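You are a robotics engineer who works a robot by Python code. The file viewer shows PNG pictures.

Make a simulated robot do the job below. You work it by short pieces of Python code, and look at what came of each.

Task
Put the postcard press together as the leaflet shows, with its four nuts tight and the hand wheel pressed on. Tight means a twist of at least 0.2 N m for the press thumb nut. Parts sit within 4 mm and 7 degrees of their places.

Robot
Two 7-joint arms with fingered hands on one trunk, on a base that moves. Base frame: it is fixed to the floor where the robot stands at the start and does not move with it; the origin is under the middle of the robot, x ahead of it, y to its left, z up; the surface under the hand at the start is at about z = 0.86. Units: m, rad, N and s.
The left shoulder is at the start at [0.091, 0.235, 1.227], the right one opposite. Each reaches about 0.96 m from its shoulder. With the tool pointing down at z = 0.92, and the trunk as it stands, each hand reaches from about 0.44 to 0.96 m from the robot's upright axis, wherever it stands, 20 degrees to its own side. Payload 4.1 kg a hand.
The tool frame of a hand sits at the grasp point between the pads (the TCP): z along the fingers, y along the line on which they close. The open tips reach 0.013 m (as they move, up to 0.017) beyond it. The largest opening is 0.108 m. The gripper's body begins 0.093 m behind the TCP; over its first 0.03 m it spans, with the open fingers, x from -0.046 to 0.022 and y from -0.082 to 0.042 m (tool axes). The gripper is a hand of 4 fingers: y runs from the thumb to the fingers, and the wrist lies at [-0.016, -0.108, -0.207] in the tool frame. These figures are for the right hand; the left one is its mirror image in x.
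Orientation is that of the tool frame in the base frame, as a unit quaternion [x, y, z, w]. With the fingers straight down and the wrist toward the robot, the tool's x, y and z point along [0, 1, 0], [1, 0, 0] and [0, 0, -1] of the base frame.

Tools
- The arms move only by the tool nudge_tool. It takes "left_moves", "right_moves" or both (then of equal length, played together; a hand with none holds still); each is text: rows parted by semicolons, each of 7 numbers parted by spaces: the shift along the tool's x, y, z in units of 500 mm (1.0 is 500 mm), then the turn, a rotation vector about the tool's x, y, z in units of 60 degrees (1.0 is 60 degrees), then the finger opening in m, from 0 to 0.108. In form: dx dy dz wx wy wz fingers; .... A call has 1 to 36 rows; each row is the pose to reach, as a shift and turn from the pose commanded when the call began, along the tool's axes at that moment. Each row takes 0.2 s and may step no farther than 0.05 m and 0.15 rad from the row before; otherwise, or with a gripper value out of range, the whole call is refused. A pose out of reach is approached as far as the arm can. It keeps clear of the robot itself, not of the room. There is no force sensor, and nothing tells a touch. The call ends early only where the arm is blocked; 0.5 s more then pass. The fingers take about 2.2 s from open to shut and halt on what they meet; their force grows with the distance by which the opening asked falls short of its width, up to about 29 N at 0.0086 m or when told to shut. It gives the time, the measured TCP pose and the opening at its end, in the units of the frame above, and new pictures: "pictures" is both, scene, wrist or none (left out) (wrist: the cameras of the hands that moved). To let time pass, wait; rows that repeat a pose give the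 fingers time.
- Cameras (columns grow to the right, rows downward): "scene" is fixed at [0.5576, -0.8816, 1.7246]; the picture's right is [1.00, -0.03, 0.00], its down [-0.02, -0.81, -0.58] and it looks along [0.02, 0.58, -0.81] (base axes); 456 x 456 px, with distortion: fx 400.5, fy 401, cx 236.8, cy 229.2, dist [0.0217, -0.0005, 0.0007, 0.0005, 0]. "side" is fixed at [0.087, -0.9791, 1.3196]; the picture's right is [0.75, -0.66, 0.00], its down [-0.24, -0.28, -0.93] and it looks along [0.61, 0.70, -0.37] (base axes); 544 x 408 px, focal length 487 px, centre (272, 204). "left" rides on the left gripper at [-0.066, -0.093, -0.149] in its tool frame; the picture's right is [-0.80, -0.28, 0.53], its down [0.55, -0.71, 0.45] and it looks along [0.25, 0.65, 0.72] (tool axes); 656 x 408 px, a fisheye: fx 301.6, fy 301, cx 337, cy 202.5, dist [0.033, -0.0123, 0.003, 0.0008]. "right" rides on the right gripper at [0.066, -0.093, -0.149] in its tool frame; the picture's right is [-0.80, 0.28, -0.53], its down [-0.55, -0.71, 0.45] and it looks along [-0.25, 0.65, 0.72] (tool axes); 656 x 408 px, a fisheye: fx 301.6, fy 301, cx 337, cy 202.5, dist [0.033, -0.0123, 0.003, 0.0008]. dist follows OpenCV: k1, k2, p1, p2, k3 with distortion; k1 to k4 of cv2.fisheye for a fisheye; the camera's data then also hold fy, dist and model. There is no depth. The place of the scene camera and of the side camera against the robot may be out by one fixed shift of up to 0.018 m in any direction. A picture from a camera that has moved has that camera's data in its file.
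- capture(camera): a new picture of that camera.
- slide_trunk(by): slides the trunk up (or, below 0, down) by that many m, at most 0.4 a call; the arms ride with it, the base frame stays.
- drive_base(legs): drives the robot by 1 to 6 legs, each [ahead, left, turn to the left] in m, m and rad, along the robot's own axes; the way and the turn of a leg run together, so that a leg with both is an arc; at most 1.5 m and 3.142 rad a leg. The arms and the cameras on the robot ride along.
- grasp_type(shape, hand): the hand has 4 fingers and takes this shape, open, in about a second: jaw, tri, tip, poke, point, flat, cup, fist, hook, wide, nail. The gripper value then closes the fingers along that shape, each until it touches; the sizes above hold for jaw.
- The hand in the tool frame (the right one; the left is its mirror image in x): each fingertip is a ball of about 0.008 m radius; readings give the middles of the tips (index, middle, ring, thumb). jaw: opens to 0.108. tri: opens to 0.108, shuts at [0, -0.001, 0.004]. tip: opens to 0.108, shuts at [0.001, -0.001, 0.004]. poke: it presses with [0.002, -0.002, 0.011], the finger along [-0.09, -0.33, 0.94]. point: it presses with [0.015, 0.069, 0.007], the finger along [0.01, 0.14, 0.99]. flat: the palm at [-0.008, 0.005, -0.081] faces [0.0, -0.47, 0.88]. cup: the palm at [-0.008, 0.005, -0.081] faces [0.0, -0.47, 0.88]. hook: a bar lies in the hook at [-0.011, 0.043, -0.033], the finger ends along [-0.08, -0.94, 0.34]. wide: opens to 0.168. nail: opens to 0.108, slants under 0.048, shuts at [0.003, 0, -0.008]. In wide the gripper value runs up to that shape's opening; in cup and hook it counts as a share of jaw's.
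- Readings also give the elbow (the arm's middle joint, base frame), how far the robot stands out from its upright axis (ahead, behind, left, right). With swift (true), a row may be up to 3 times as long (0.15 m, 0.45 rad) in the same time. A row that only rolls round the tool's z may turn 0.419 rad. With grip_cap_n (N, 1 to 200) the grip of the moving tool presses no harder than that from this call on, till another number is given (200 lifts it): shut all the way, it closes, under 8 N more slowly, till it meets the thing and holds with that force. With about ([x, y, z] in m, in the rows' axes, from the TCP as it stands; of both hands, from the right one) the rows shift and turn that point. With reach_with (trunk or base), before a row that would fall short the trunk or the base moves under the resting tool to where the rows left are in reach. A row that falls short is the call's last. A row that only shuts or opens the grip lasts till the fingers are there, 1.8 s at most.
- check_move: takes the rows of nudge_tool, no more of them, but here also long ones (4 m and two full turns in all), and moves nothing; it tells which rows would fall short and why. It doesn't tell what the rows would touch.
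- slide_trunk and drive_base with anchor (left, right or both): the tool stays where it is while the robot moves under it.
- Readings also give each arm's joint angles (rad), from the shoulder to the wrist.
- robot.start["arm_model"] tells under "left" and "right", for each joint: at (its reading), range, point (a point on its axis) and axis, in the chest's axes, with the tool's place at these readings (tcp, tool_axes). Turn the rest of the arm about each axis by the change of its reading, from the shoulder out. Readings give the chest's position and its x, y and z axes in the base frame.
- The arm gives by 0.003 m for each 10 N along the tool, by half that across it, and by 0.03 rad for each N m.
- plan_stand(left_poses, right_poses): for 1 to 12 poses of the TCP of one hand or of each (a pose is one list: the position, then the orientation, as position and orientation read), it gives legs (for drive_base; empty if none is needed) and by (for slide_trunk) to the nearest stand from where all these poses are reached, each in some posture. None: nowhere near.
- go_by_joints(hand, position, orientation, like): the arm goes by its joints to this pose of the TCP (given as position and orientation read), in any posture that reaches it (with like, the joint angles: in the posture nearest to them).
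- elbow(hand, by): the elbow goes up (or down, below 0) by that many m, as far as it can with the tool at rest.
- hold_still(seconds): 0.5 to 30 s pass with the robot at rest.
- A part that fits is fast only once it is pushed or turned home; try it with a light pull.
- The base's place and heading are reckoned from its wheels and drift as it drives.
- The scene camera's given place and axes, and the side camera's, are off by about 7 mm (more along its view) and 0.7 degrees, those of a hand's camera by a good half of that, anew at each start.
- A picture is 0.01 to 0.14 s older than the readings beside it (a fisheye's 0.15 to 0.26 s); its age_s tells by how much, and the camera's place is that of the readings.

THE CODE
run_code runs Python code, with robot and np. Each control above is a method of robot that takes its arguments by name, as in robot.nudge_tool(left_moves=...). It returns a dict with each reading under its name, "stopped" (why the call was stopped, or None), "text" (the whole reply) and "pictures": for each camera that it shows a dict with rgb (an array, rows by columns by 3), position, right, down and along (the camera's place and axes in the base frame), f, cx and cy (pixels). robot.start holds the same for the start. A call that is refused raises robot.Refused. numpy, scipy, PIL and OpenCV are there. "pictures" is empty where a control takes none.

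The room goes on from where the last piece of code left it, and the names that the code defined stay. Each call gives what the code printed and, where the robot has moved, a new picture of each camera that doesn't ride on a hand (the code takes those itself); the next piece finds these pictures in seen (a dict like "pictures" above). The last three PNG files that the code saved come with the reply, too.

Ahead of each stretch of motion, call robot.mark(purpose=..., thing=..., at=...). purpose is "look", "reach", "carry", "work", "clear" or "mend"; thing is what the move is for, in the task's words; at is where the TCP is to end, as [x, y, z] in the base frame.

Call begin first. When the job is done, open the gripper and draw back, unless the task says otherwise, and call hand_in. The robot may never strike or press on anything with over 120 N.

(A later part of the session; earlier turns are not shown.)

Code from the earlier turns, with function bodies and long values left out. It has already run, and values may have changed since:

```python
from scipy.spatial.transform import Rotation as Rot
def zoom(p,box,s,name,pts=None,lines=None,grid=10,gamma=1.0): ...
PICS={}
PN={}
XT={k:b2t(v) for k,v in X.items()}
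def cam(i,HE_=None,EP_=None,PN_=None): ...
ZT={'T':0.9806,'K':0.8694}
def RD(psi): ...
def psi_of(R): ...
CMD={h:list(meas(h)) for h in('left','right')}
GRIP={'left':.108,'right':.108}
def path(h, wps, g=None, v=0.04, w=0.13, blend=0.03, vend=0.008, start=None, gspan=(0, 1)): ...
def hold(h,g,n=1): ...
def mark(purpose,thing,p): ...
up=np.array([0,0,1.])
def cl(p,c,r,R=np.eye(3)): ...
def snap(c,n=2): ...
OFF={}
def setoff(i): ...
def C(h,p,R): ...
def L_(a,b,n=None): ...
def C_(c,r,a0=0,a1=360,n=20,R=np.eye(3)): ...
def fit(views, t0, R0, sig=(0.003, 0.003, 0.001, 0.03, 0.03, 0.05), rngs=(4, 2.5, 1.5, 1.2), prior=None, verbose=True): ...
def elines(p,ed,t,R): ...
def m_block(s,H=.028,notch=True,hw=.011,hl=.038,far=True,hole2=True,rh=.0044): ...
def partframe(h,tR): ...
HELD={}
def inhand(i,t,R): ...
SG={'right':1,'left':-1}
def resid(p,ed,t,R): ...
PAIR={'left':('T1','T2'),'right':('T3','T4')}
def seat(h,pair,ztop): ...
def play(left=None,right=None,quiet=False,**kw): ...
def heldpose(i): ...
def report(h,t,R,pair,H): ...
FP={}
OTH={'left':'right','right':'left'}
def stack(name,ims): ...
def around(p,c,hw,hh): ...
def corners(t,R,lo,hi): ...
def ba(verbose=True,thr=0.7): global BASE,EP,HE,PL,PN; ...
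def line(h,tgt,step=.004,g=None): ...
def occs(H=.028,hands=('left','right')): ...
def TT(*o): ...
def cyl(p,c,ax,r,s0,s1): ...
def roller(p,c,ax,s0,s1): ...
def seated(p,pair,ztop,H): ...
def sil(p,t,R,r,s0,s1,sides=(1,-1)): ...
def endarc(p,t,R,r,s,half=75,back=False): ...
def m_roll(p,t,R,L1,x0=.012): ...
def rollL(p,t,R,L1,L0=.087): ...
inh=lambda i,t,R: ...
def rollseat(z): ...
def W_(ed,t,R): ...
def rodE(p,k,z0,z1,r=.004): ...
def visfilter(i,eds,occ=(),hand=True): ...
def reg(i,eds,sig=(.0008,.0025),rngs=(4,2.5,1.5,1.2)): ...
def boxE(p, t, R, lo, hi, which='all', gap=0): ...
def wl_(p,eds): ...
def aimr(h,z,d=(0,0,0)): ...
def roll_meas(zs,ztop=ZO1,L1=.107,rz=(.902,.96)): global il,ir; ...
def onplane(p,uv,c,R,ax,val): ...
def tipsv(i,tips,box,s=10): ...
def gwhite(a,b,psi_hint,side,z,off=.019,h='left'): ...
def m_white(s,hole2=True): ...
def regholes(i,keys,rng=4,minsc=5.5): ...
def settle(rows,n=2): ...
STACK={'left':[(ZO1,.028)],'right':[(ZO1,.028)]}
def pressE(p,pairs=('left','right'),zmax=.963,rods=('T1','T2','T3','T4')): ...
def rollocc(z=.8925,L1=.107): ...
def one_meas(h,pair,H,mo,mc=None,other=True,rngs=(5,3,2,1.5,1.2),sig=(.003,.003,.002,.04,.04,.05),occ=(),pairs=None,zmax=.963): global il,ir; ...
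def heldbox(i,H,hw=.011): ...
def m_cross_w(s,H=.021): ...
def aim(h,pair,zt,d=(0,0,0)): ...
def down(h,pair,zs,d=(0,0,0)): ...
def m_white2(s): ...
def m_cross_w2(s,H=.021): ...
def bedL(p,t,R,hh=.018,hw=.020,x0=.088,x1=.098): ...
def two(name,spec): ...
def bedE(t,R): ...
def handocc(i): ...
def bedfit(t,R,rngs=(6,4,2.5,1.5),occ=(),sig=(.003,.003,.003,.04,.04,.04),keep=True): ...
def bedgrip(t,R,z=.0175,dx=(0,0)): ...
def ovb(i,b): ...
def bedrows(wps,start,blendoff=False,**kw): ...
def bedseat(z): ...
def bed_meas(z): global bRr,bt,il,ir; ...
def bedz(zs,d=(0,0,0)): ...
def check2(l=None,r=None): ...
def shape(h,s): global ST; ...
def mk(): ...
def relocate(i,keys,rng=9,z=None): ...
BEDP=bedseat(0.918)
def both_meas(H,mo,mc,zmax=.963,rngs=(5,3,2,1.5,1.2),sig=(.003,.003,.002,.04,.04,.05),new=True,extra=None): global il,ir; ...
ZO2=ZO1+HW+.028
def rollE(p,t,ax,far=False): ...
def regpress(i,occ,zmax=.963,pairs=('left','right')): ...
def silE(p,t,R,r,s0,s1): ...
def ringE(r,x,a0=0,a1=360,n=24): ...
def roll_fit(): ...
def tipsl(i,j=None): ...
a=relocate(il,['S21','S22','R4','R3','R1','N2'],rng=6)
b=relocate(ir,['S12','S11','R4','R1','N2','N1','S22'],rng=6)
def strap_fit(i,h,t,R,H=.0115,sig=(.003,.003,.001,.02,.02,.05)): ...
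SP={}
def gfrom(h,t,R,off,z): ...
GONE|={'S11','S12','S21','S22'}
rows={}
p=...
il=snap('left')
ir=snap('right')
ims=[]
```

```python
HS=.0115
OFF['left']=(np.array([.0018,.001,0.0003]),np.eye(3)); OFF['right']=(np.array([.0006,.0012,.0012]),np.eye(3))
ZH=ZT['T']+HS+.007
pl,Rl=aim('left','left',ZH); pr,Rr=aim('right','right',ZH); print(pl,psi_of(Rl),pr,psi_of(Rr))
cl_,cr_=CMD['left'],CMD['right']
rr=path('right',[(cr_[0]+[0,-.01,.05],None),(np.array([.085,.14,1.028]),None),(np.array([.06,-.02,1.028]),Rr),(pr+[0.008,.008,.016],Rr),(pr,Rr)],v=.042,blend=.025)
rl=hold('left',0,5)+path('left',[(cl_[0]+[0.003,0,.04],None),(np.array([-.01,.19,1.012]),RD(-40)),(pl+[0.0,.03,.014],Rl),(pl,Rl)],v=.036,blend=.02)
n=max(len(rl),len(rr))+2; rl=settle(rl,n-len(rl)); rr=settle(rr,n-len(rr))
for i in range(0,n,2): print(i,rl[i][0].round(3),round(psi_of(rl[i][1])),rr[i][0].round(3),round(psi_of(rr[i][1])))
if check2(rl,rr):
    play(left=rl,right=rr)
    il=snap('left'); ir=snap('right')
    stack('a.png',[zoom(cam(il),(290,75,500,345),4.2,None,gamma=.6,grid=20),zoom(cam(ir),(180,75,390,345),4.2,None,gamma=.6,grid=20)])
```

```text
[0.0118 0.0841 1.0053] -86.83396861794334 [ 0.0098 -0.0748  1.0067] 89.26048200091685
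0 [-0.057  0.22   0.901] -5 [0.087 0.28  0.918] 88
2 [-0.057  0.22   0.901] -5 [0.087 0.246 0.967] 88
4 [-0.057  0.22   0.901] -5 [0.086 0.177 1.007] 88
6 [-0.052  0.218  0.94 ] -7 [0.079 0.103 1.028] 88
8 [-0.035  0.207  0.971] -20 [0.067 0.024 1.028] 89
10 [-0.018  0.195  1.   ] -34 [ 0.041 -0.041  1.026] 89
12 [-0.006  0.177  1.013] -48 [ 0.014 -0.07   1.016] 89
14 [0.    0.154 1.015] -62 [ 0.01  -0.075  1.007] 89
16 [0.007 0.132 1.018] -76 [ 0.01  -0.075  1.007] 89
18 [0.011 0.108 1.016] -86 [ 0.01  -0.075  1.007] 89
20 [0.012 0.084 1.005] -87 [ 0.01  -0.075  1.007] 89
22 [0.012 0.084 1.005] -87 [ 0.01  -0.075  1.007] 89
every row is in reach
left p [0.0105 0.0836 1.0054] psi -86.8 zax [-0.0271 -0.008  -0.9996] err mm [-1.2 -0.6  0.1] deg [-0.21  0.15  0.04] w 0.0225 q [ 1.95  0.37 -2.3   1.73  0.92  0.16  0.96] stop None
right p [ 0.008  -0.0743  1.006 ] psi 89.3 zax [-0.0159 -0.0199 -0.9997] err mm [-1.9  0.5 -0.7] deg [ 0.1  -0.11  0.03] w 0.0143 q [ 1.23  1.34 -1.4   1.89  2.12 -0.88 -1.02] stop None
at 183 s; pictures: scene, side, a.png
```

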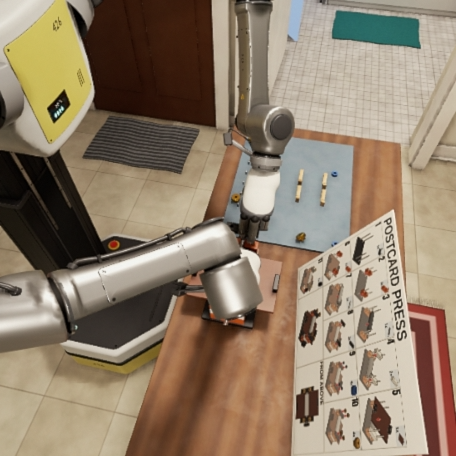

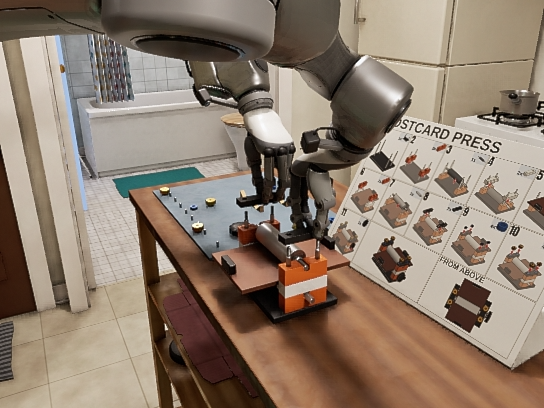

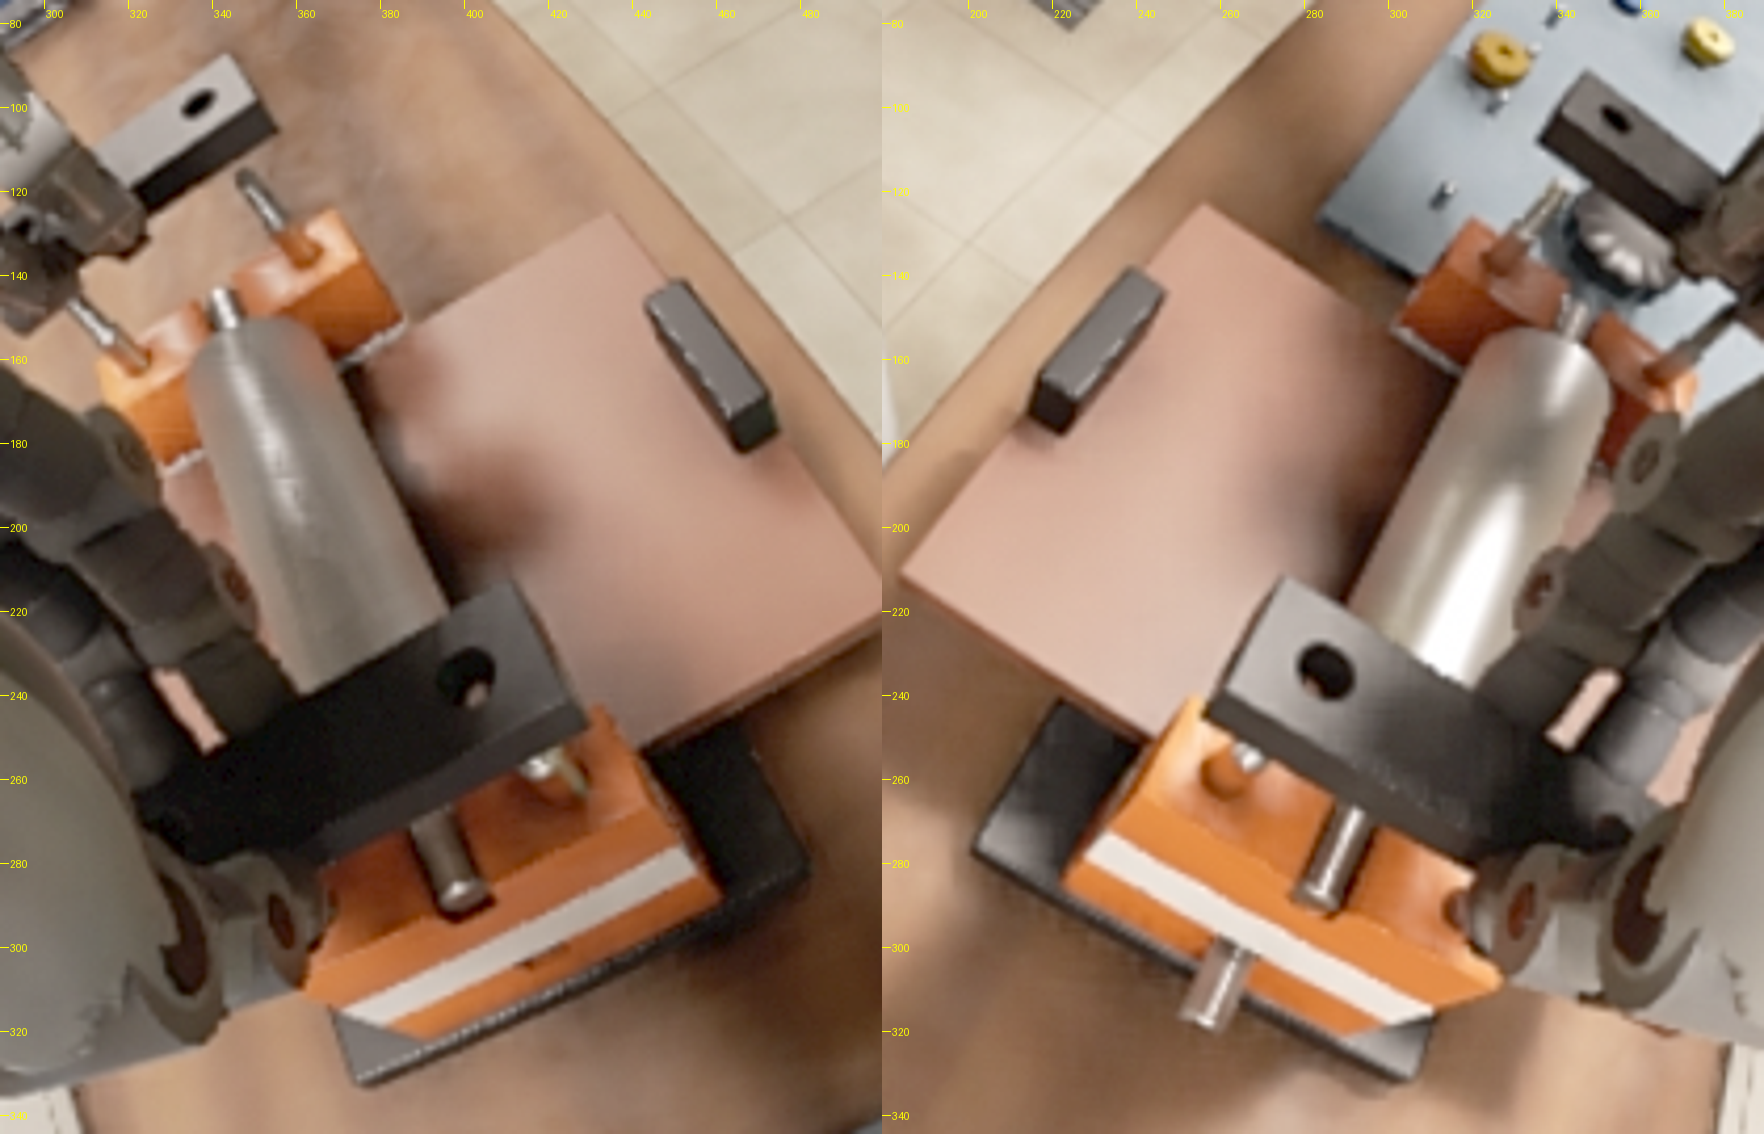

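```python
def rollocc():
    t,R=rollseat(.9415); a=np.linspace(0,2*np.pi,16,endpoint=False)
    return np.vstack([t+np.stack([x+0*a,.018*np.cos(a),.018*np.sin(a)],1)@R.T for x in(-.058,.058)])
def pressE2(i,occ,top=True):
    p=cam(i); out=[]; c=p['position']; bt,bR=BEDP
    bedo=corners(bt,bR,[-.1,-.0655,-.008],[.1,.0655,0])
    for pr_ in('left','right'):
        t,R=seat('x',pr_,ZO2); near=(c[1]-t[1])*(1 if pr_=='left' else -1)>0   # camera sees the outer face
        zt=STACK[pr_][-1][0]
        e=boxE(p,t+up*(zt-ZO2),R,[-.038,-.011,-.028-(zt-ZO2)],[.038,.011,0],'all',.007 if zt==ZO2 else 0)
        if zt>ZO2: e+=boxE(p,t+up*(zt-ZO2),R,[-.038,-.011,-(zt-ZO2)],[.038,.011,0],'notop',0)
        if near:
            s=-1 if pr_=='left' else 1
            e+=W_([L_([-.036,s*.011,-.049],[-.008,s*.011,-.049]),L_([.008,s*.011,-.049],[.036,s*.011,-.049]),L_([-.036,s*.011,-.077],[-.008,s*.011,-.077]),L_([.008,s*.011,-.077],[.036,s*.011,-.077])],t,R)
        out+=visfilter(i,e,list(occ)+([] if near else [rollocc()]))
    return out
def both2(H,mo,mc,rngs=(4,3,2,1.5,1.2),new=True,hs=('left','right')):
    global il,ir
    if new: il=snap('left'); ir=snap('right')
    ids={'left':il,'right':ir}; Ls={}; PN.pop(il,None); PN.pop(ir,None)
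    for h,i in ids.items():
        j=ids[OTH[h]]; eds=pressE2(i,[heldbox(i,H),heldbox(j,H),handocc(j)]); reg(i,eds); setoff(i); Ls[h]=wl_(cam(i),eds)
    for h in hs:
        i=ids[h]; j=ids[OTH[h]]; t,R=heldpose(i); V=[(cam(i),mo(SG[h])),(cam(j),mc(SG[h]))]
        t,R=fit(V,t,R,sig=(.003,.003,.002,.04,.04,.05),rngs=rngs); inhand(i,t,R); FP[h]=(t,R); report(h,t,R,h,H); print([resid(p,ed,t,R) for p,ed in V])
        Ls[h]+=elines(cam(i),V[0][1],t,R); Ls[OTH[h]]+=elines(cam(j),V[1][1],t,R)
    stack('a.png',[zoom(cam(il),(290,75,500,345),4.2,None,lines=Ls['left'],gamma=.6,grid=20),zoom(cam(ir),(180,75,390,345),4.2,None,lines=Ls['right'],gamma=.6,grid=20)])
m_strap=lambda s:m_block(s,H=HS,notch=False,hole2=False,far=False)
def m_strapx(s,hw=.011,hl=.038):
    g=.012; return [L_([hl,-hw+.001,0],[hl,hw-.001,0]),L_([g,hw,0],[hl-.001,hw,0]),L_([g,-hw,0],[hl-.001,-hw,0]),C_([.026,0,0],.0044),L_([g,-s*hw,-HS],[hl-.001,-s*hw,-HS]),L_([hl,-s*hw,-.002],[hl,-s*hw,-HS+.002])]
both2(HS,m_strap,m_strapx,new=False)
```

```text
reg le52 [-0.02  0.96  0.38  0.44 -0.59  1.65] [0.2, 0.1, -0.1, -1.0, -0.25, -0.35, -0.1, 0.5, -0.2, -0.4, -0.4, 0.05, 1.2, 0.0, 0.3, 0.0, 0.2, -1.0, 0.7]
le52 true [0.0103 0.0839 1.0045] cmd-true mm [1.5 0.2 0.8] deg(tool) [ 0.21  0.31 -0.08]
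reg ri45 [-0.29  1.29  0.67 -0.81  1.32  2.6 ] [0.1, -0.9, 0.0, -0.4, -0.4, -0.2, 1.05, -0.4, -0.4, -0.05, -1.1, -0.2, -0.4, -0.05, 0.0, 0.6, 0.5, 1.4, 0.8]
ri45 true [ 0.0078 -0.0768  1.0052] cmd-true mm [2.  2.  1.6] deg(tool) [ 0.27  0.03 -0.18]
fit t [-0.0035  0.082   1.0013] d mm [-0.9  1.1  2.6] rot deg [ 0.38  0.14 -0.81] med 0.22 n 189 sd [0.09 0.16 0.28 0.43 0.62 0.35]
in tool [-13.7   1.1   3.6] rot [-0.61  1.28 -4.56]
left hole bottoms - tips mm [array([-0.7,  2.3,  9.4]), array([-0.7,  1.5,  9. ])] tilt deg [ 0.41 -0.16]
[[-0.85, -0.8, 0.1, 0.05, 0.1, 0.1], [-0.4, 0.0, 0.1, 0.25, -0.8, 0.3]]
fit t [-0.0059 -0.0779  1.0008] d mm [ 0.1 -1.1  2.1] rot deg [-1.98  1.56  0.73] med 0.29 n 193 sd [0.07 0.17 0.28 0.47 0.6  0.38]
in tool [13.6 -1.3  4.6] rot [ 0.76 -0.53  0.88]
right hole bottoms - tips mm [array([-1.6, -2.5,  9.4]), array([-1.6, -2. ,  8. ])] tilt deg [1.52 1.72]
[[0.2, 0.1, 0.4, 0.1, -0.45, -0.7], [0.0, 0.1, -0.5, 0.4, 0.4, 0.3]]
at 183 s; pictures: a.png
```

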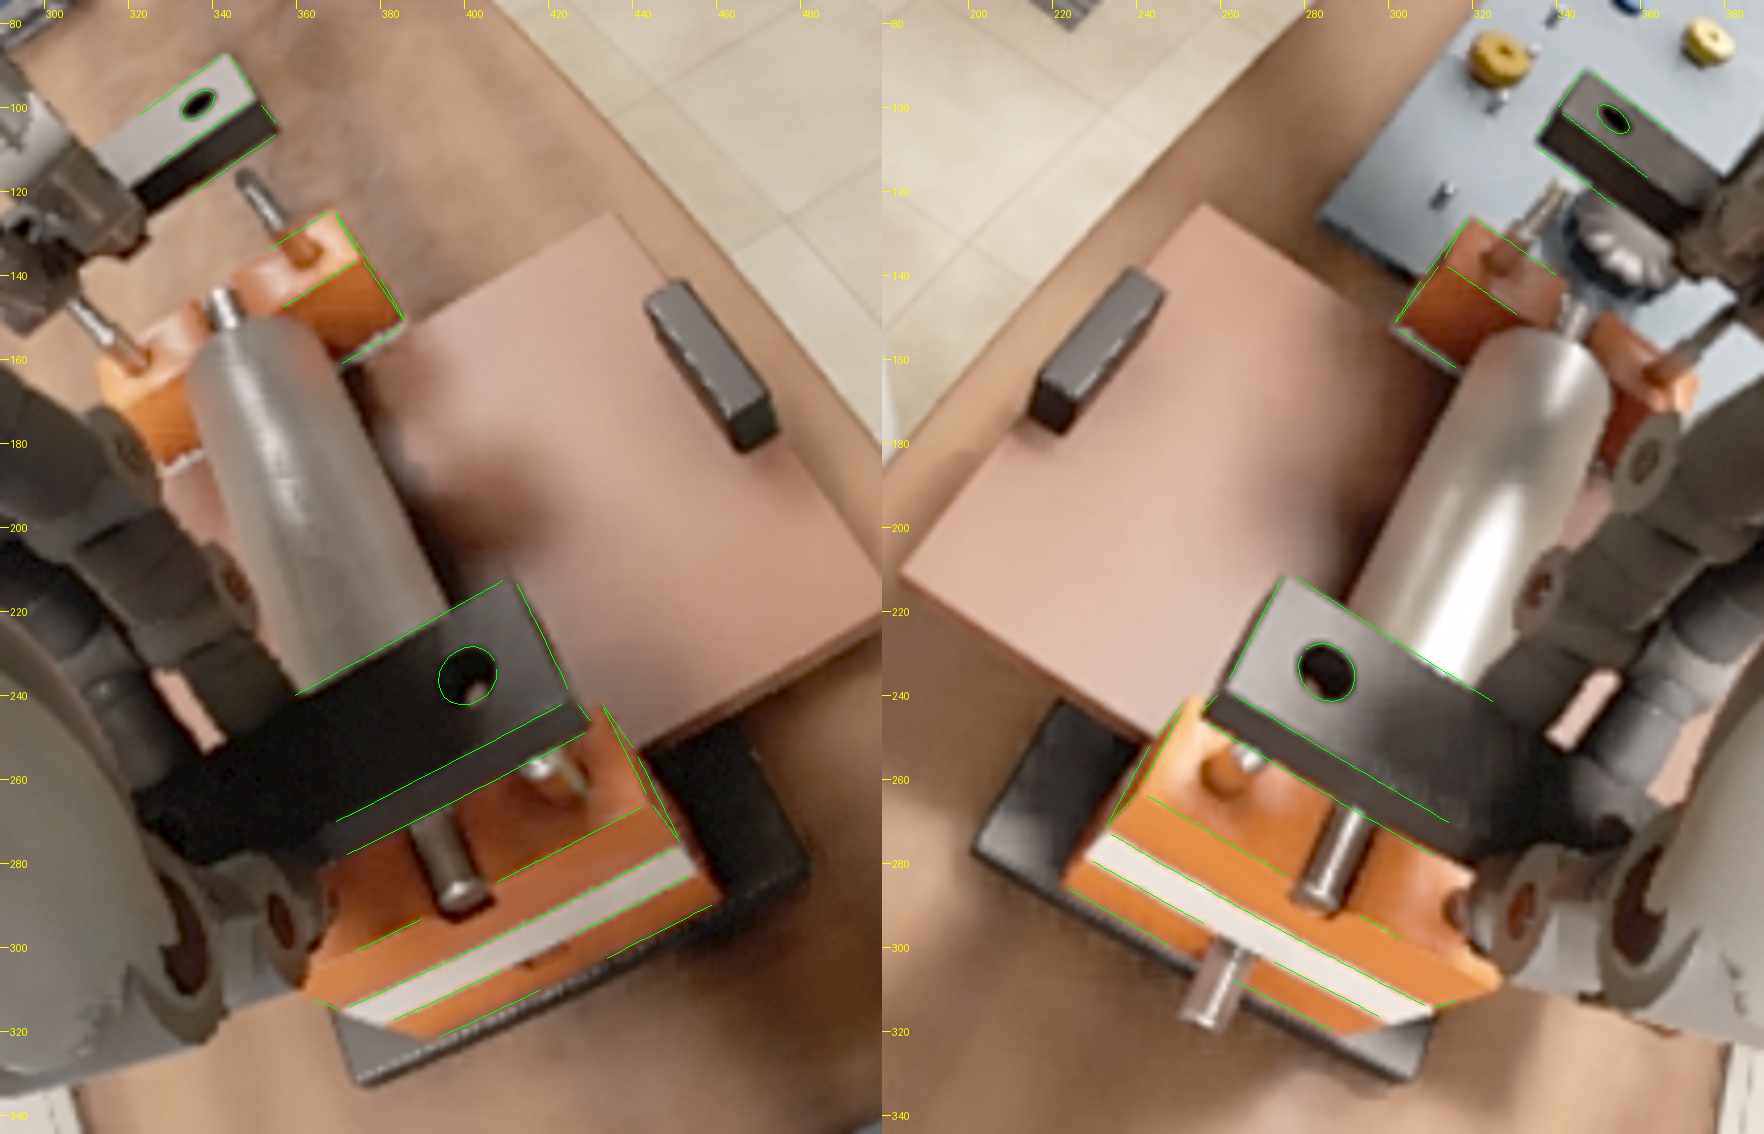

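```python
def pressE2(i,occ,tips=('T1','T2','T3','T4'),zt_tip=.968):
    p=cam(i); out=[]; c=p['position']
    for pr_ in('left','right'):
        t,R=seat('x',pr_,ZO2); cc=R.T@(c-t); near=(c[1]-t[1])*(1 if pr_=='left' else -1)>0
        dz=STACK[pr_][-1][0]-ZO2; g=.007 if dz==0 else 0; s=np.sign(cc[1]); e=[]
        for sy in(1,-1): e+=[L_([-.037,sy*.011,dz],[-g,sy*.011,dz]),L_([g,sy*.011,dz],[.037,sy*.011,dz])]
        for sx in(1,-1):
            endvis=sx*cc[0]>.038
            if not endvis or sx*cc[0]>.07: e.append(L_([sx*.038,-.01,dz],[sx*.038,.01,dz]))
            if abs(cc[1])>.03:
                e.append(L_([sx*.038,s*.011,dz-.002],[sx*.038,s*.011,-.026])) if (not endvis or sx*cc[0]>.07) else None
                if endvis: e.append(L_([sx*.038,-s*.011,dz-.002],[sx*.038,-s*.011,-.026]))
        if abs(cc[1])>.03:
            for z in([0] if dz>0 else [])+[-.028]+([-.049,-.077] if near else []): e+=[L_([-.036,s*.011,z],[-.008,s*.011,z]),L_([.008,s*.011,z],[.036,s*.011,z])]
        e=W_(e,t,R)
        for k in PAIR[pr_]:
            if k in tips: e+=rodE(p,k,zt_tip,.979,.00275)
        out+=visfilter(i,e,list(occ)+([] if near else [rollocc()]))
    return out
both2(HS,m_strap,m_strapx,new=False)
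```

```text
reg le52 [0.12 0.81 0.28 0.57 0.03 1.03] [0.1, -0.1, 0.0, 0.7, 0.2, 0.3, -0.2, -0.3, -0.4, 0.1, 0.3, 0.0, -0.45, 1.25, -1.4, 0.0]
le52 true [0.0099 0.0839 1.0046] cmd-true mm [1.8 0.2 0.8] deg(tool) [ 0.21  0.36 -0.08]
reg ri45 [-0.38  1.3   1.03  0.05  1.29  0.58] [-0.1, 0.05, -0.05, -0.95, -0.4, 1.2, -0.65, -0.3, -0.1, 0.1, -0.7, -0.7, 0.25, 0.3, 1.1, 0.6]
ri45 true [ 0.0078 -0.0764  1.0049] cmd-true mm [2.  1.6 1.8] deg(tool) [ 0.28  0.09 -0.07]
fit t [-0.0038  0.082   1.0014] d mm [-0.   0.   0.1] rot deg [ 0.06 -0.3   0.1 ] med 0.25 n 190 sd [0.09 0.16 0.28 0.43 0.62 0.35]
in tool [-13.7   1.1   3.6] rot [-0.67  1.58 -4.46]
left hole bottoms - tips mm [array([-1. ,  2.3,  9.3]), array([-1. ,  1.6,  9.2])] tilt deg [ 0.16 -0.22]
[[-1.0, -0.8, 0.05, 0.05, 0.1, 0.1], [-0.4, 0.05, 0.1, 0.25, -0.85, 0.3]]
fit t [-0.006  -0.0776  1.0009] d mm [-0.2 -0.   0.3] rot deg [-0.42  0.15  0.42] med 0.31 n 195 sd [0.08 0.17 0.28 0.48 0.6  0.38]
in tool [13.7 -1.3  4.3] rot [ 1.18 -0.67  1.29]
right hole bottoms - tips mm [array([-1.8, -2.5,  9.4]), array([-1.8, -1.5,  8. ])] tilt deg [1.6  2.14]
[[0.3, 0.1, 0.4, 0.1, -0.5, -0.5], [-0.2, 0.0, -0.4, 0.45, 0.45, 0.3]]
at 183 s; pictures: a.png
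```

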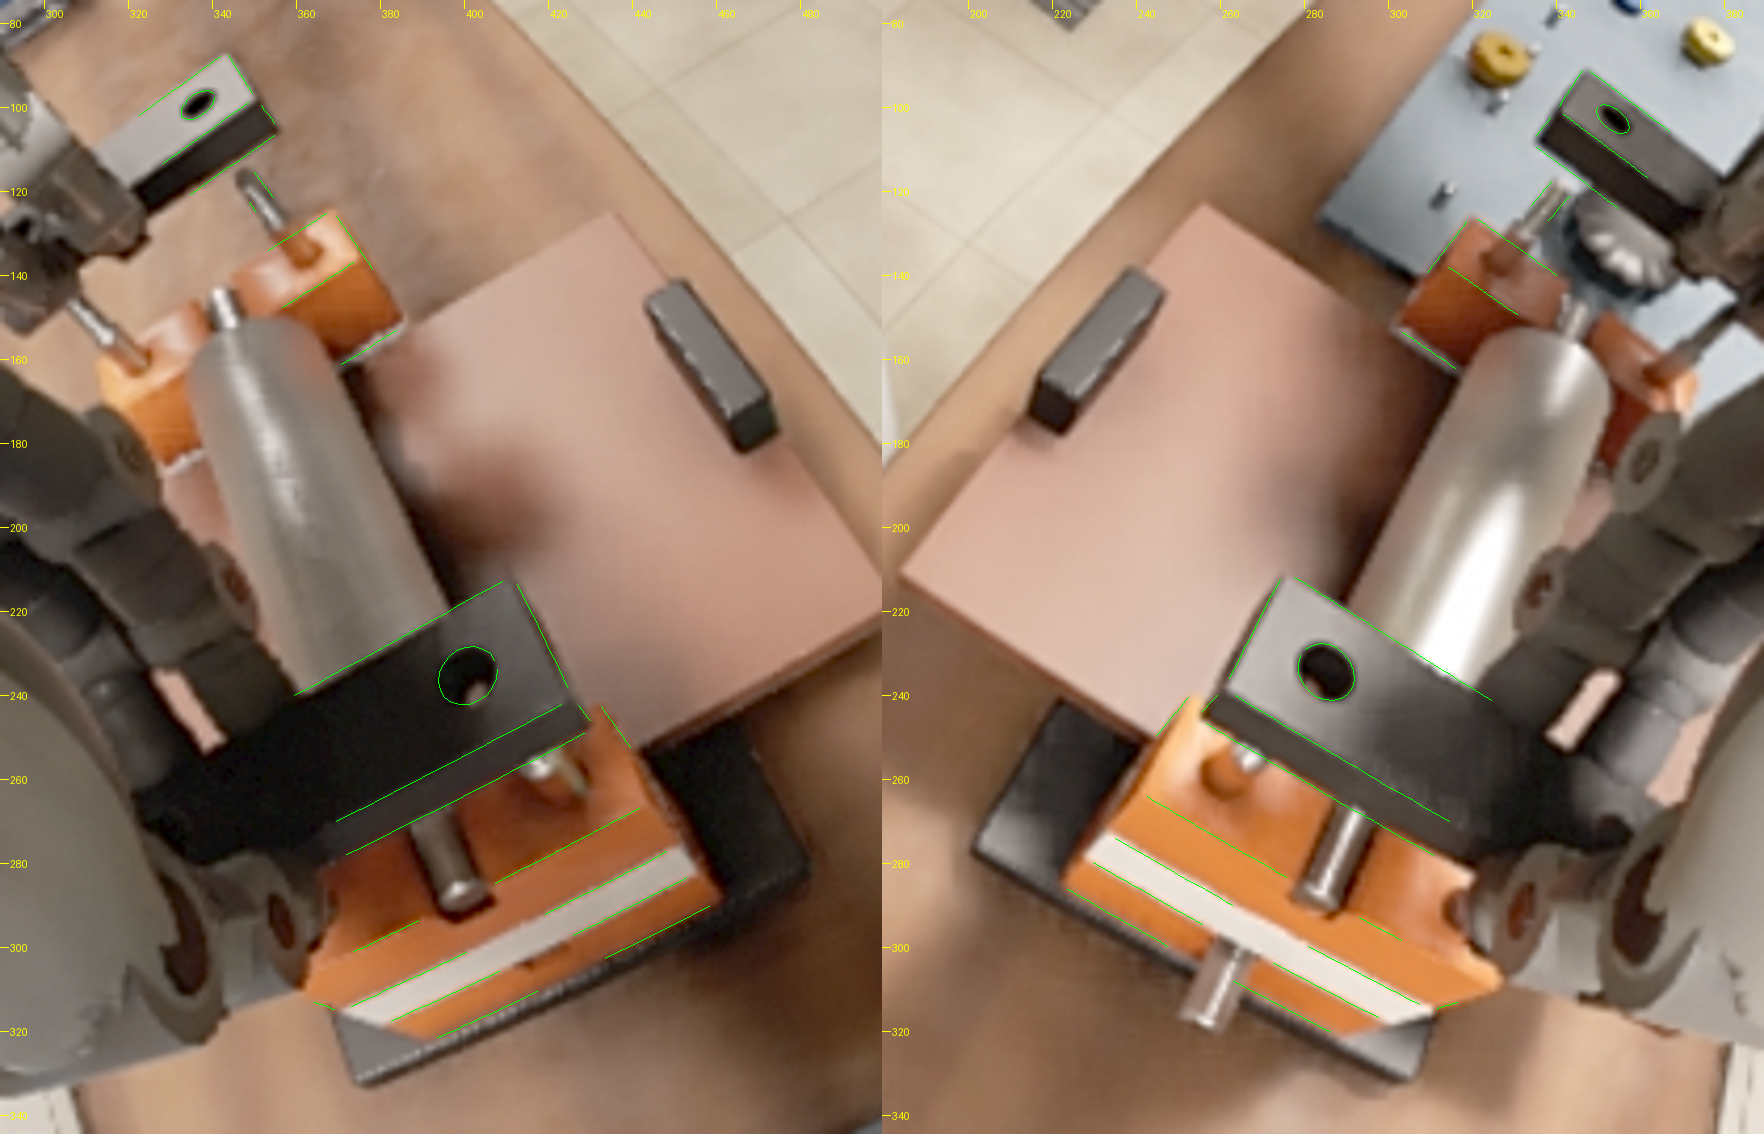

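```python
def setrot(h,rv_deg,pivot=np.array([.02,0,-.005])):
    ht,hR=HELD[h]; Rn=partframe(h,np.diag([1.,-1,-1]))  # part frame for a tool with z down
    Pt=np.diag([1.,-1,-1]).T@Rn; hR2=Pt@Rot.from_rotvec(np.radians(rv_deg)).as_matrix()
    HELD[h]=(ht+hR@pivot-hR2@pivot,hR2)
    print(h,np.degrees(Rot.from_matrix(Pt.T@hR).as_rotvec()).round(2),'->',rv_deg,HELD[h][0])
setrot('left',[-.6,1.4,-4.2]); setrot('right',[.2,0,.7])
z0=ZT['T']+HS
play(left=settle(down('left','left',[z0+.006,z0+.003,z0,z0-.003,z0-.006]),1),right=settle(down('right','right',[z0+.006,z0+.003,z0,z0-.003,z0-.006]),1))
both2(HS,m_strap,m_strapx)
```

```text
left [-0.67  1.58 -4.46] -> [-0.6, 1.4, -4.2] [-0.0137  0.001   0.0036]
right [ 1.18 -0.67  1.29] -> [0.2, 0, 0.7] [ 0.0138 -0.0016  0.0041]
left p [0.0125 0.0818 0.992 ] psi -86.8 zax [-0.0215 -0.0051 -0.9998] err mm [-0.2 -0.5  1.8] deg [ 0.1   0.19 -0.48] w 0.0224 q [ 1.91  0.36 -2.28  1.72  0.91  0.13  0.95] stop None
right p [ 0.0116 -0.0736  0.9918] psi 88.8 zax [-0.0014 -0.0062 -1.    ] err mm [ 0.3 -0.4 -0.3] deg [-0.28 -0.01  0.05] w 0.0143 q [ 1.2   1.32 -1.4   1.88  2.11 -0.85 -1.03] stop None
reg le53 [0.31 0.75 0.45 0.81 0.79 2.01] [-0.1, 0.0, 0.4, 0.2, 0.2, -0.1, -0.3, -0.5, 0.2, 0.1, 0.0, -0.2, 1.2]
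le53 true [0.0108 0.0823 0.9903] cmd-true mm [ 1.8 -0.  -0.1] deg(tool) [-0.08  0.17 -0.65]
reg ri46 [-0.5   1.7  -0.27  1.45  1.18  0.71] [0.1, 0.1, 0.0, -1.1, -0.35, -0.35, -0.05, 0.05, -0.6, -0.65, 0.3, 0.3, 0.8, 0.5]
ri46 true [ 0.0108 -0.0755  0.9904] cmd-true mm [0.5 2.4 1.7] deg(tool) [-0.01 -0.04 -0.13]
fit t [-0.0029  0.0812  0.9866] d mm [ 0.   0.7 -0.3] rot deg [-0.08  0.66  0.22] med 0.33 n 181 sd [0.09 0.18 0.29 0.49 0.65 0.4 ]
in tool [-13.6   0.4   3.9] rot [-0.52  0.73 -3.98]
left hole bottoms - tips mm [array([-0.1,  1.3, -5.3]), array([-0.1,  0.9, -5.8])] tilt deg [ 0.49 -0.2 ]
[[-1.15, -0.3, 0.95, 0.0, 0.4, 0.3], [-0.1, 0.1, 0.1, 0.25, -0.7, 0.5]]
fit t [-0.0033 -0.0763  0.9864] d mm [-0.3  0.5 -0. ] rot deg [-1.38  0.33  1.19] med 0.3 n 194 sd [0.09 0.17 0.29 0.47 0.63 0.37]
in tool [14.1 -1.2  4.1] rot [ 1.59 -0.3   1.89]
right hole bottoms - tips mm [array([ 1.2, -1.1, -5.6]), array([ 1.2, -0.1, -6. ])] tilt deg [0.45 1.67]
[[0.5, 0.0, 0.3, -0.2, -0.35, -0.4], [-0.1, 0.05, -0.2, 0.4, 0.65, 0.2]]
at 185 s; pictures: scene, side, a.png
```

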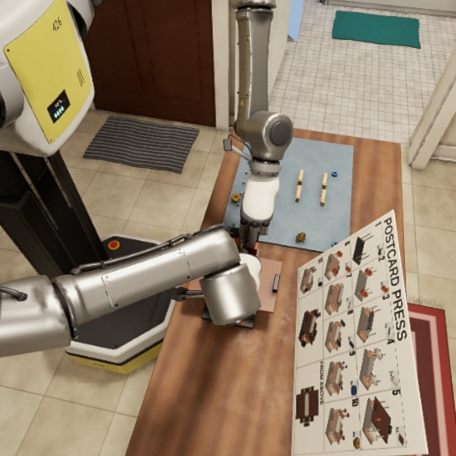

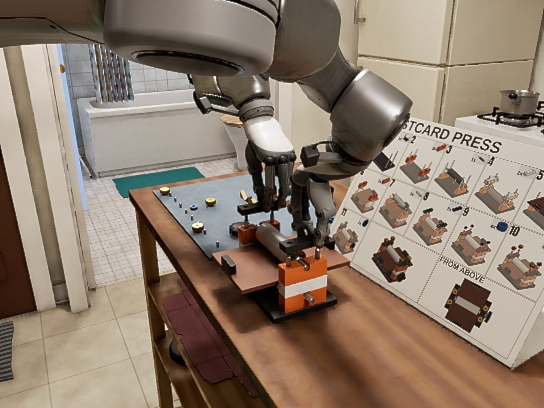

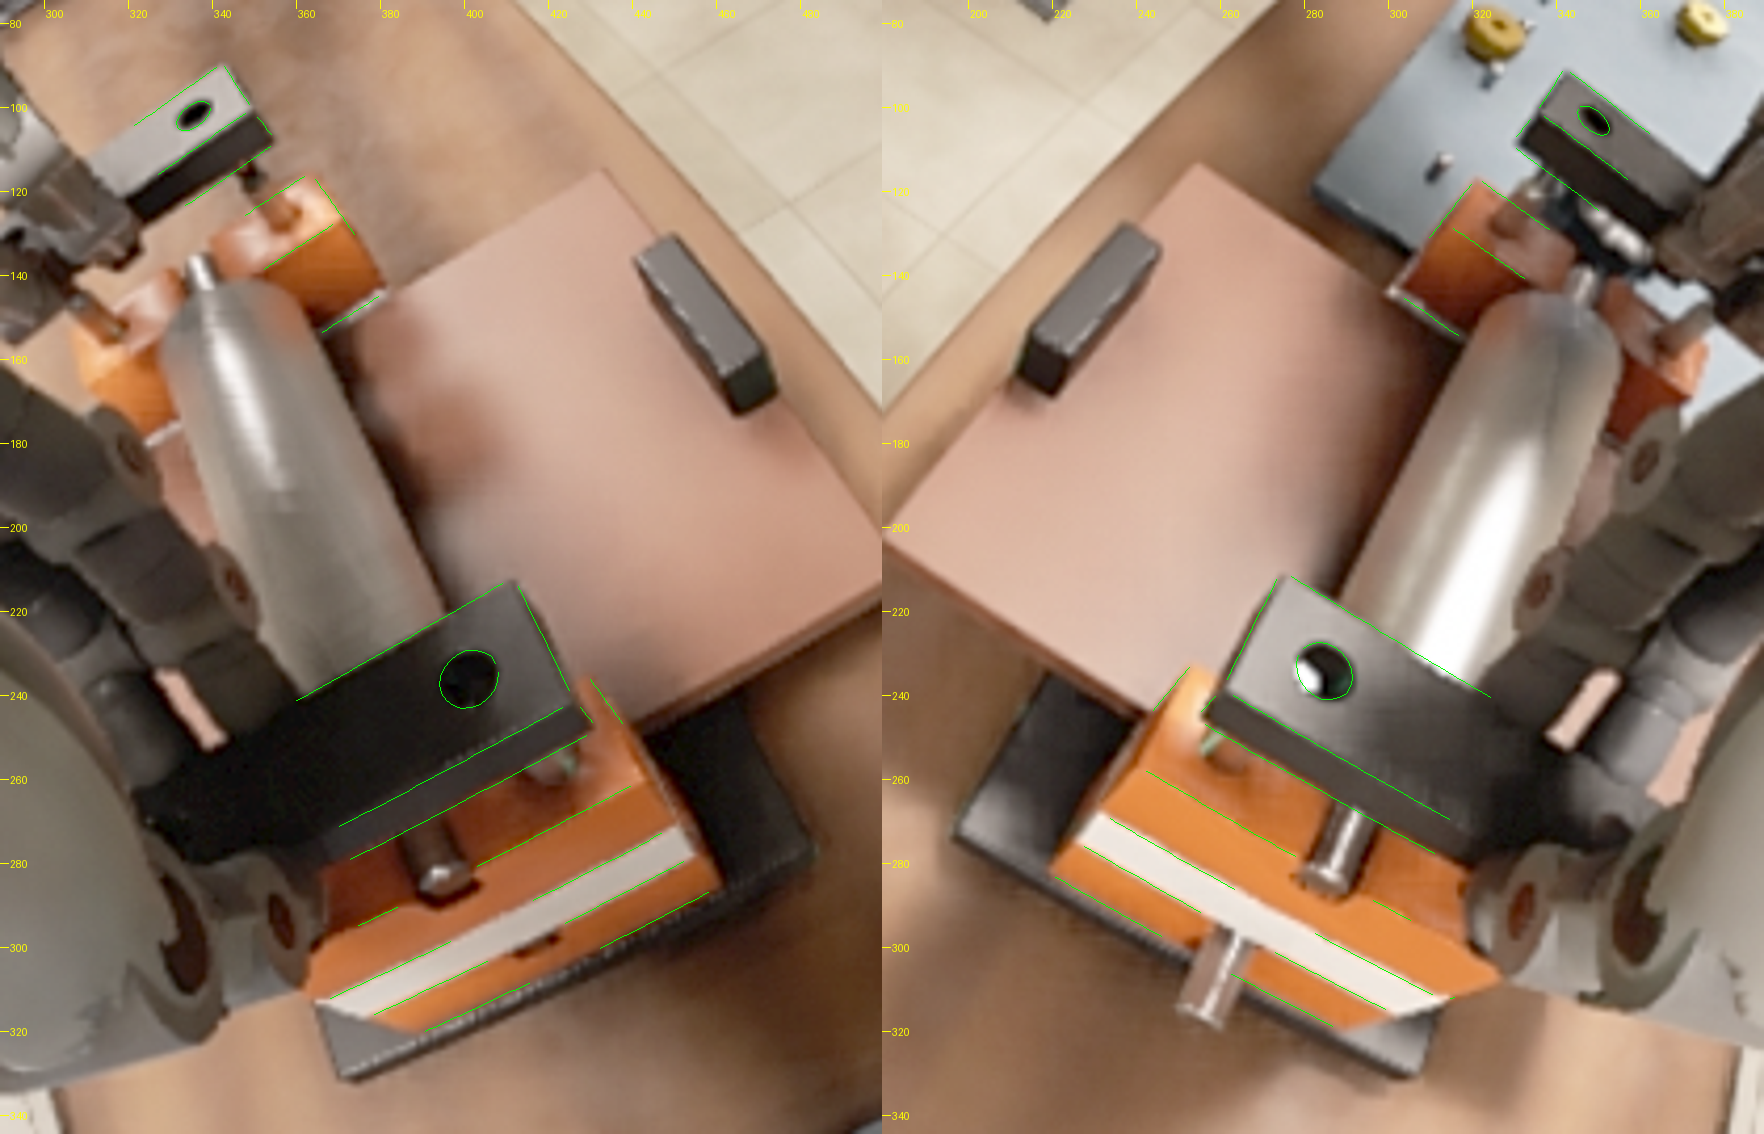

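```python
setrot('left',[-.55,1.1,-4.1]); setrot('right',[.6,0,1.1])
zz=[.9850,.9815,.978,.975,.9722,.9722]
rl=down('left','left',zz,(0,.0002,0)); rr=down('right','right',zz)
play(left=rl,right=rr)
mark('clear','black straps',CMD['left'][0]+up*.03)
play(left=hold('left',.03,1)+[(CMD['left'][0]+up*z,CMD['left'][1],.032) for z in(.002,.012,.026,.034)],right=hold('right',.03,1)+[(CMD['right'][0]+up*z,CMD['right'][1],.032) for z in(.002,.012,.026,.034)],grip_cap_n=200)
il=snap('left'); ir=snap('right')
stack('a.png',[zoom(cam(il),(290,75,500,345),4.2,None,gamma=.6,grid=20),zoom(cam(ir),(180,75,390,345),4.2,None,gamma=.6,grid=20)])
```

```text
left [-0.52  0.73 -3.98] -> [-0.55, 1.1, -4.1] [-0.0137  0.0004  0.0038]
right [ 1.59 -0.3   1.89] -> [0.6, 0, 1.1] [ 0.0141 -0.0015  0.0039]
left p [0.0118 0.08   0.976 ] psi -86.3 zax [-0.0166 -0.0106 -0.9998] err mm [-0.8 -1.6  0.3] deg [ 0.03  0.04 -0.5 ] w 0.0224 q [ 1.86  0.37 -2.25  1.7   0.9   0.09  0.93] stop None
right p [ 0.0107 -0.0732  0.9791] psi 88.5 zax [ 0.0008  0.0121 -0.9999] err mm [ 0.6 -0.5  1.3] deg [0.09 0.01 0.05] w 0.0143 q [ 1.16  1.31 -1.4   1.87  2.12 -0.83 -1.06] stop None
left p [0.0119 0.0809 1.0122] psi -86.3 zax [-0.0186 -0.0109 -0.9998] err mm [-0.7 -0.7  2.5] deg [ 0.01  0.15 -0.5 ] w 0.0319 q [ 1.95  0.38 -2.28  1.74  0.92  0.14  0.97] stop None
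right p [ 0.0099 -0.0719  1.0121] psi 88.5 zax [ 0.0008  0.0121 -0.9999] err mm [-0.2  0.7  0.3] deg [0.09 0.01 0.05] w 0.0321 q [ 1.2   1.35 -1.36  1.9   2.13 -0.87 -1.02] stop None
at 189 s; pictures: scene, side, a.png
```

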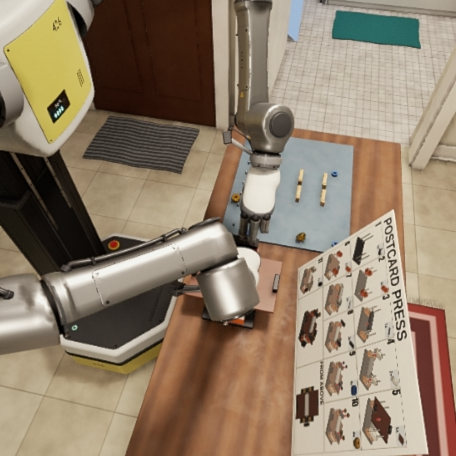

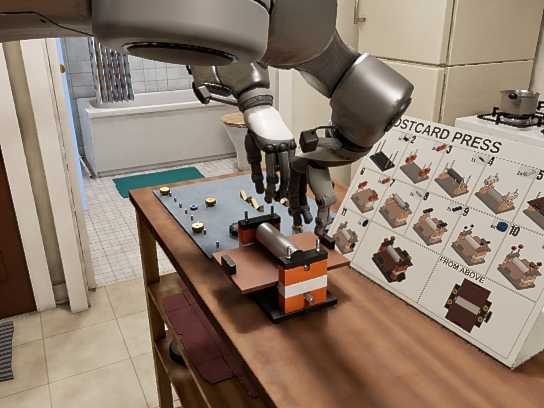

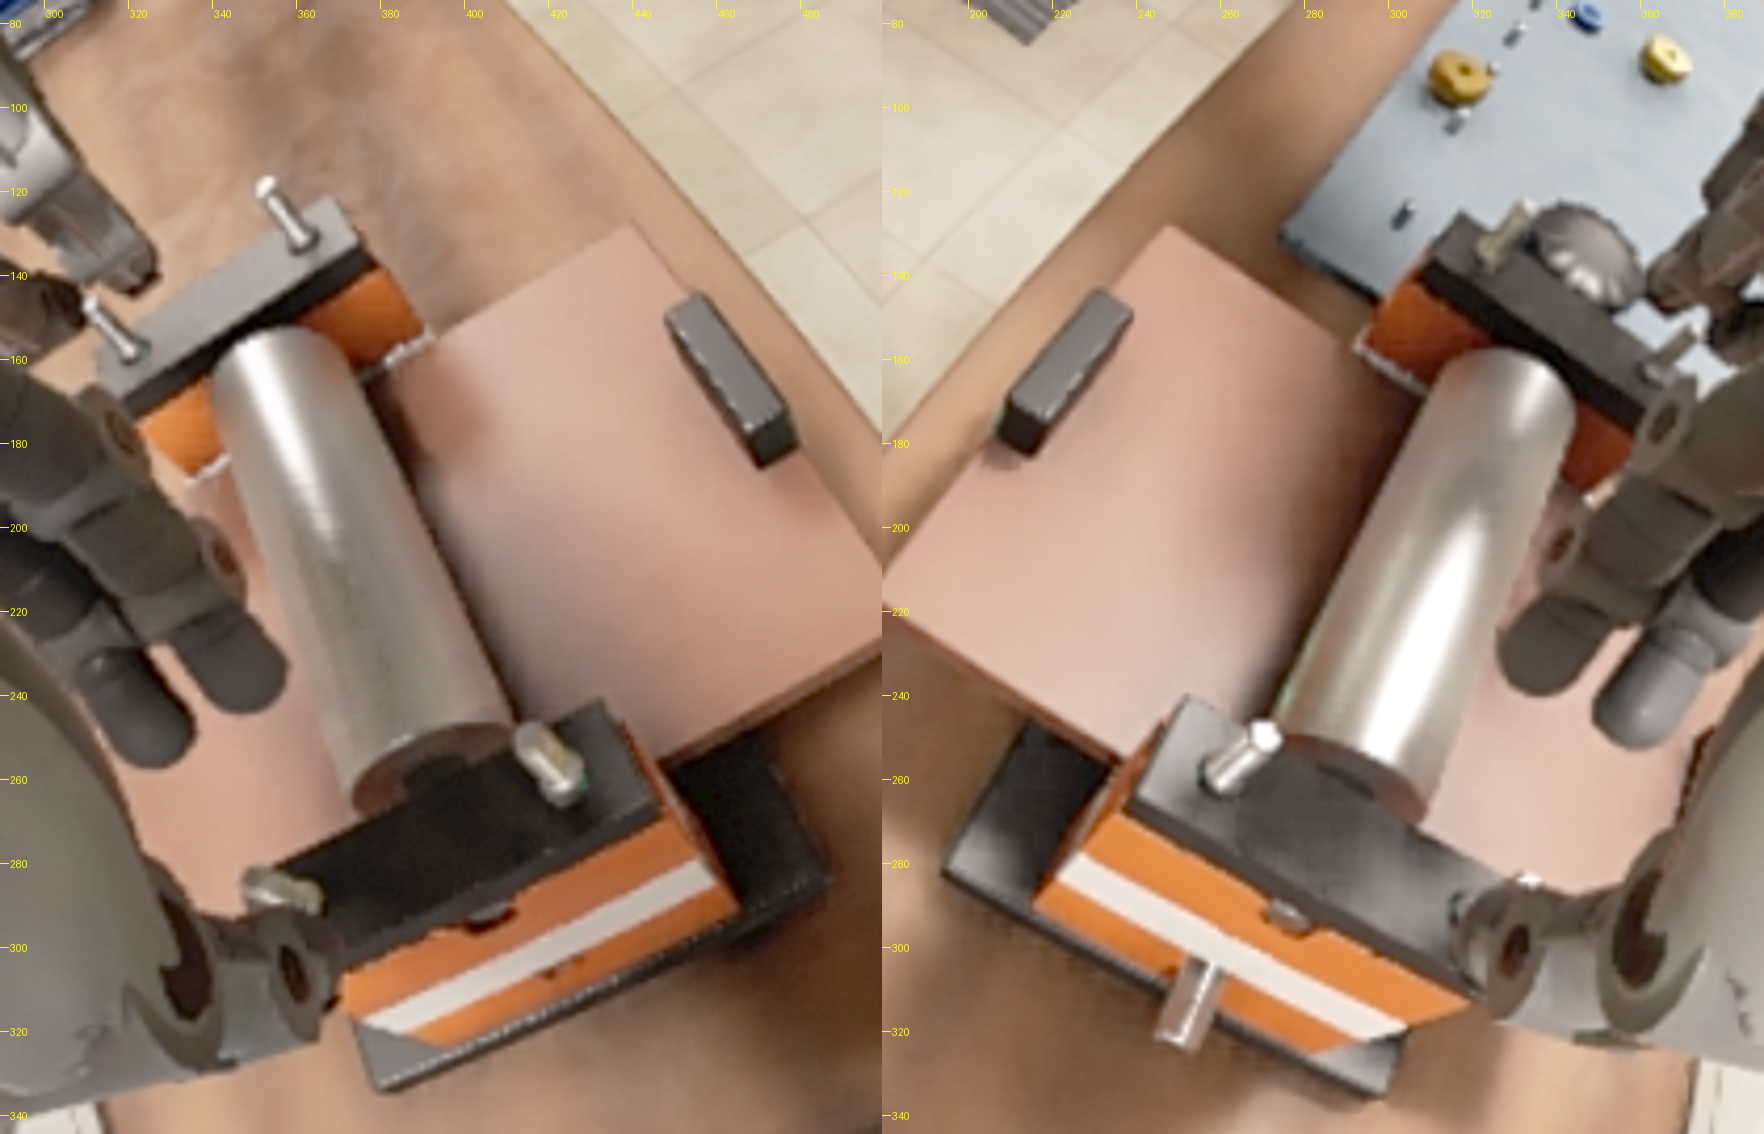

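```python
ZS=ZO2+HS
STACK['left'].append((ZS,HS)); STACK['right'].append((ZS,HS))
ims=[]
for i,j,box in((il,ir,(290,75,500,345)),(ir,il,(180,75,390,345))):
    PN.pop(i,None); eds=pressE2(i,[handocc(j)]); reg(i,eds); setoff(i); p=cam(i)
    ims.append(zoom(p,box,4.2,None,lines=wl_(p,eds)+[cl(p,XT[k],.00275) for k in('T1','T2','T3','T4')],gamma=.6,grid=20))
stack('a.png',ims)
FREE1=(il,ir)
pR1=np.r_[XT['R1'][:2],.925]; pR4=np.r_[XT['R4'][:2],.925]
rl=path('left',[(np.array([0,.2,1.015]),RD(-88)),(pR1+[0,-.02,.04],RD(-90)),(pR1,RD(-90))],v=.042,blend=.03)
rr=hold('right',GRIP['right'],2)+path('right',[(np.array([.01,.05,1.02]),RD(45)),(np.r_[pR4[:2],1.012]+[0,.004,0],RD(10)),(pR4,RD(10))],v=.04,blend=.02)
n=max(len(rl),len(rr)); rl=settle(rl,n-len(rl)); rr=settle(rr,n-len(rr))
for i in range(0,n,2): print(i,rl[i][0].round(3),round(psi_of(rl[i][1])),rr[i][0].round(3),round(psi_of(rr[i][1])))
ok=check2(rl,rr)
```

```text
reg le54 [ 0.97  0.87 -0.41  2.18  1.95  1.88] [-0.4, -0.55, 0.4, 0.3, 0.0, 1.05, 0.5, 0.2, 0.2, 0.2, -0.2, -0.4, -0.5, 0.1, -0.1, -1.7, 0.4, -0.35, -0.15, -0.2, 0.6, 0.6, 0.75, -0.65, 1.1]
le54 true [0.0104 0.082  1.0091] cmd-true mm [ 2.2 -0.4  0.6] deg(tool) [ 0.12  0.35 -0.7 ]
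reg ri47 [-1.46  0.07  0.96  0.27 -0.19  1.56] [0.3, 0.1, 0.0, 0.0, -0.5, -0.9, 0.1, 0.2, 0.0, 0.0, 0.35, 0.25, 0.0, 0.1, -0.3, -0.3, -0.05, 0.0, 0.8, 0.9, 1.45, 1.1, -0.4, 0.2]
ri47 true [ 0.0085 -0.075   1.0099] cmd-true mm [1.6 2.3 1.9] deg(tool) [ 0.07 -0.2  -0.09]
0 [0.011 0.099 1.01 ] -86 [ 0.01  -0.073  1.012] 88
2 [0.003 0.169 1.014] -87 [ 0.01  -0.064  1.012] 85
4 [-0.006  0.25   1.001] -89 [ 0.01  -0.03   1.015] 73
6 [-0.016  0.33   0.979] -89 [0.01  0.01  1.017] 59
8 [-0.022  0.383  0.952] -90 [0.01 0.05 1.02] 45
10 [-0.022  0.399  0.925] -90 [0.007 0.098 1.017] 31
12 [-0.022  0.399  0.925] -90 [0.004 0.148 1.014] 17
14 [-0.022  0.399  0.925] -90 [0.002 0.17  0.979] 10
16 [-0.022  0.399  0.925] -90 [0.002 0.168 0.936] 10
every row is in reach
at 189 s; pictures: scene, side, a.png
```

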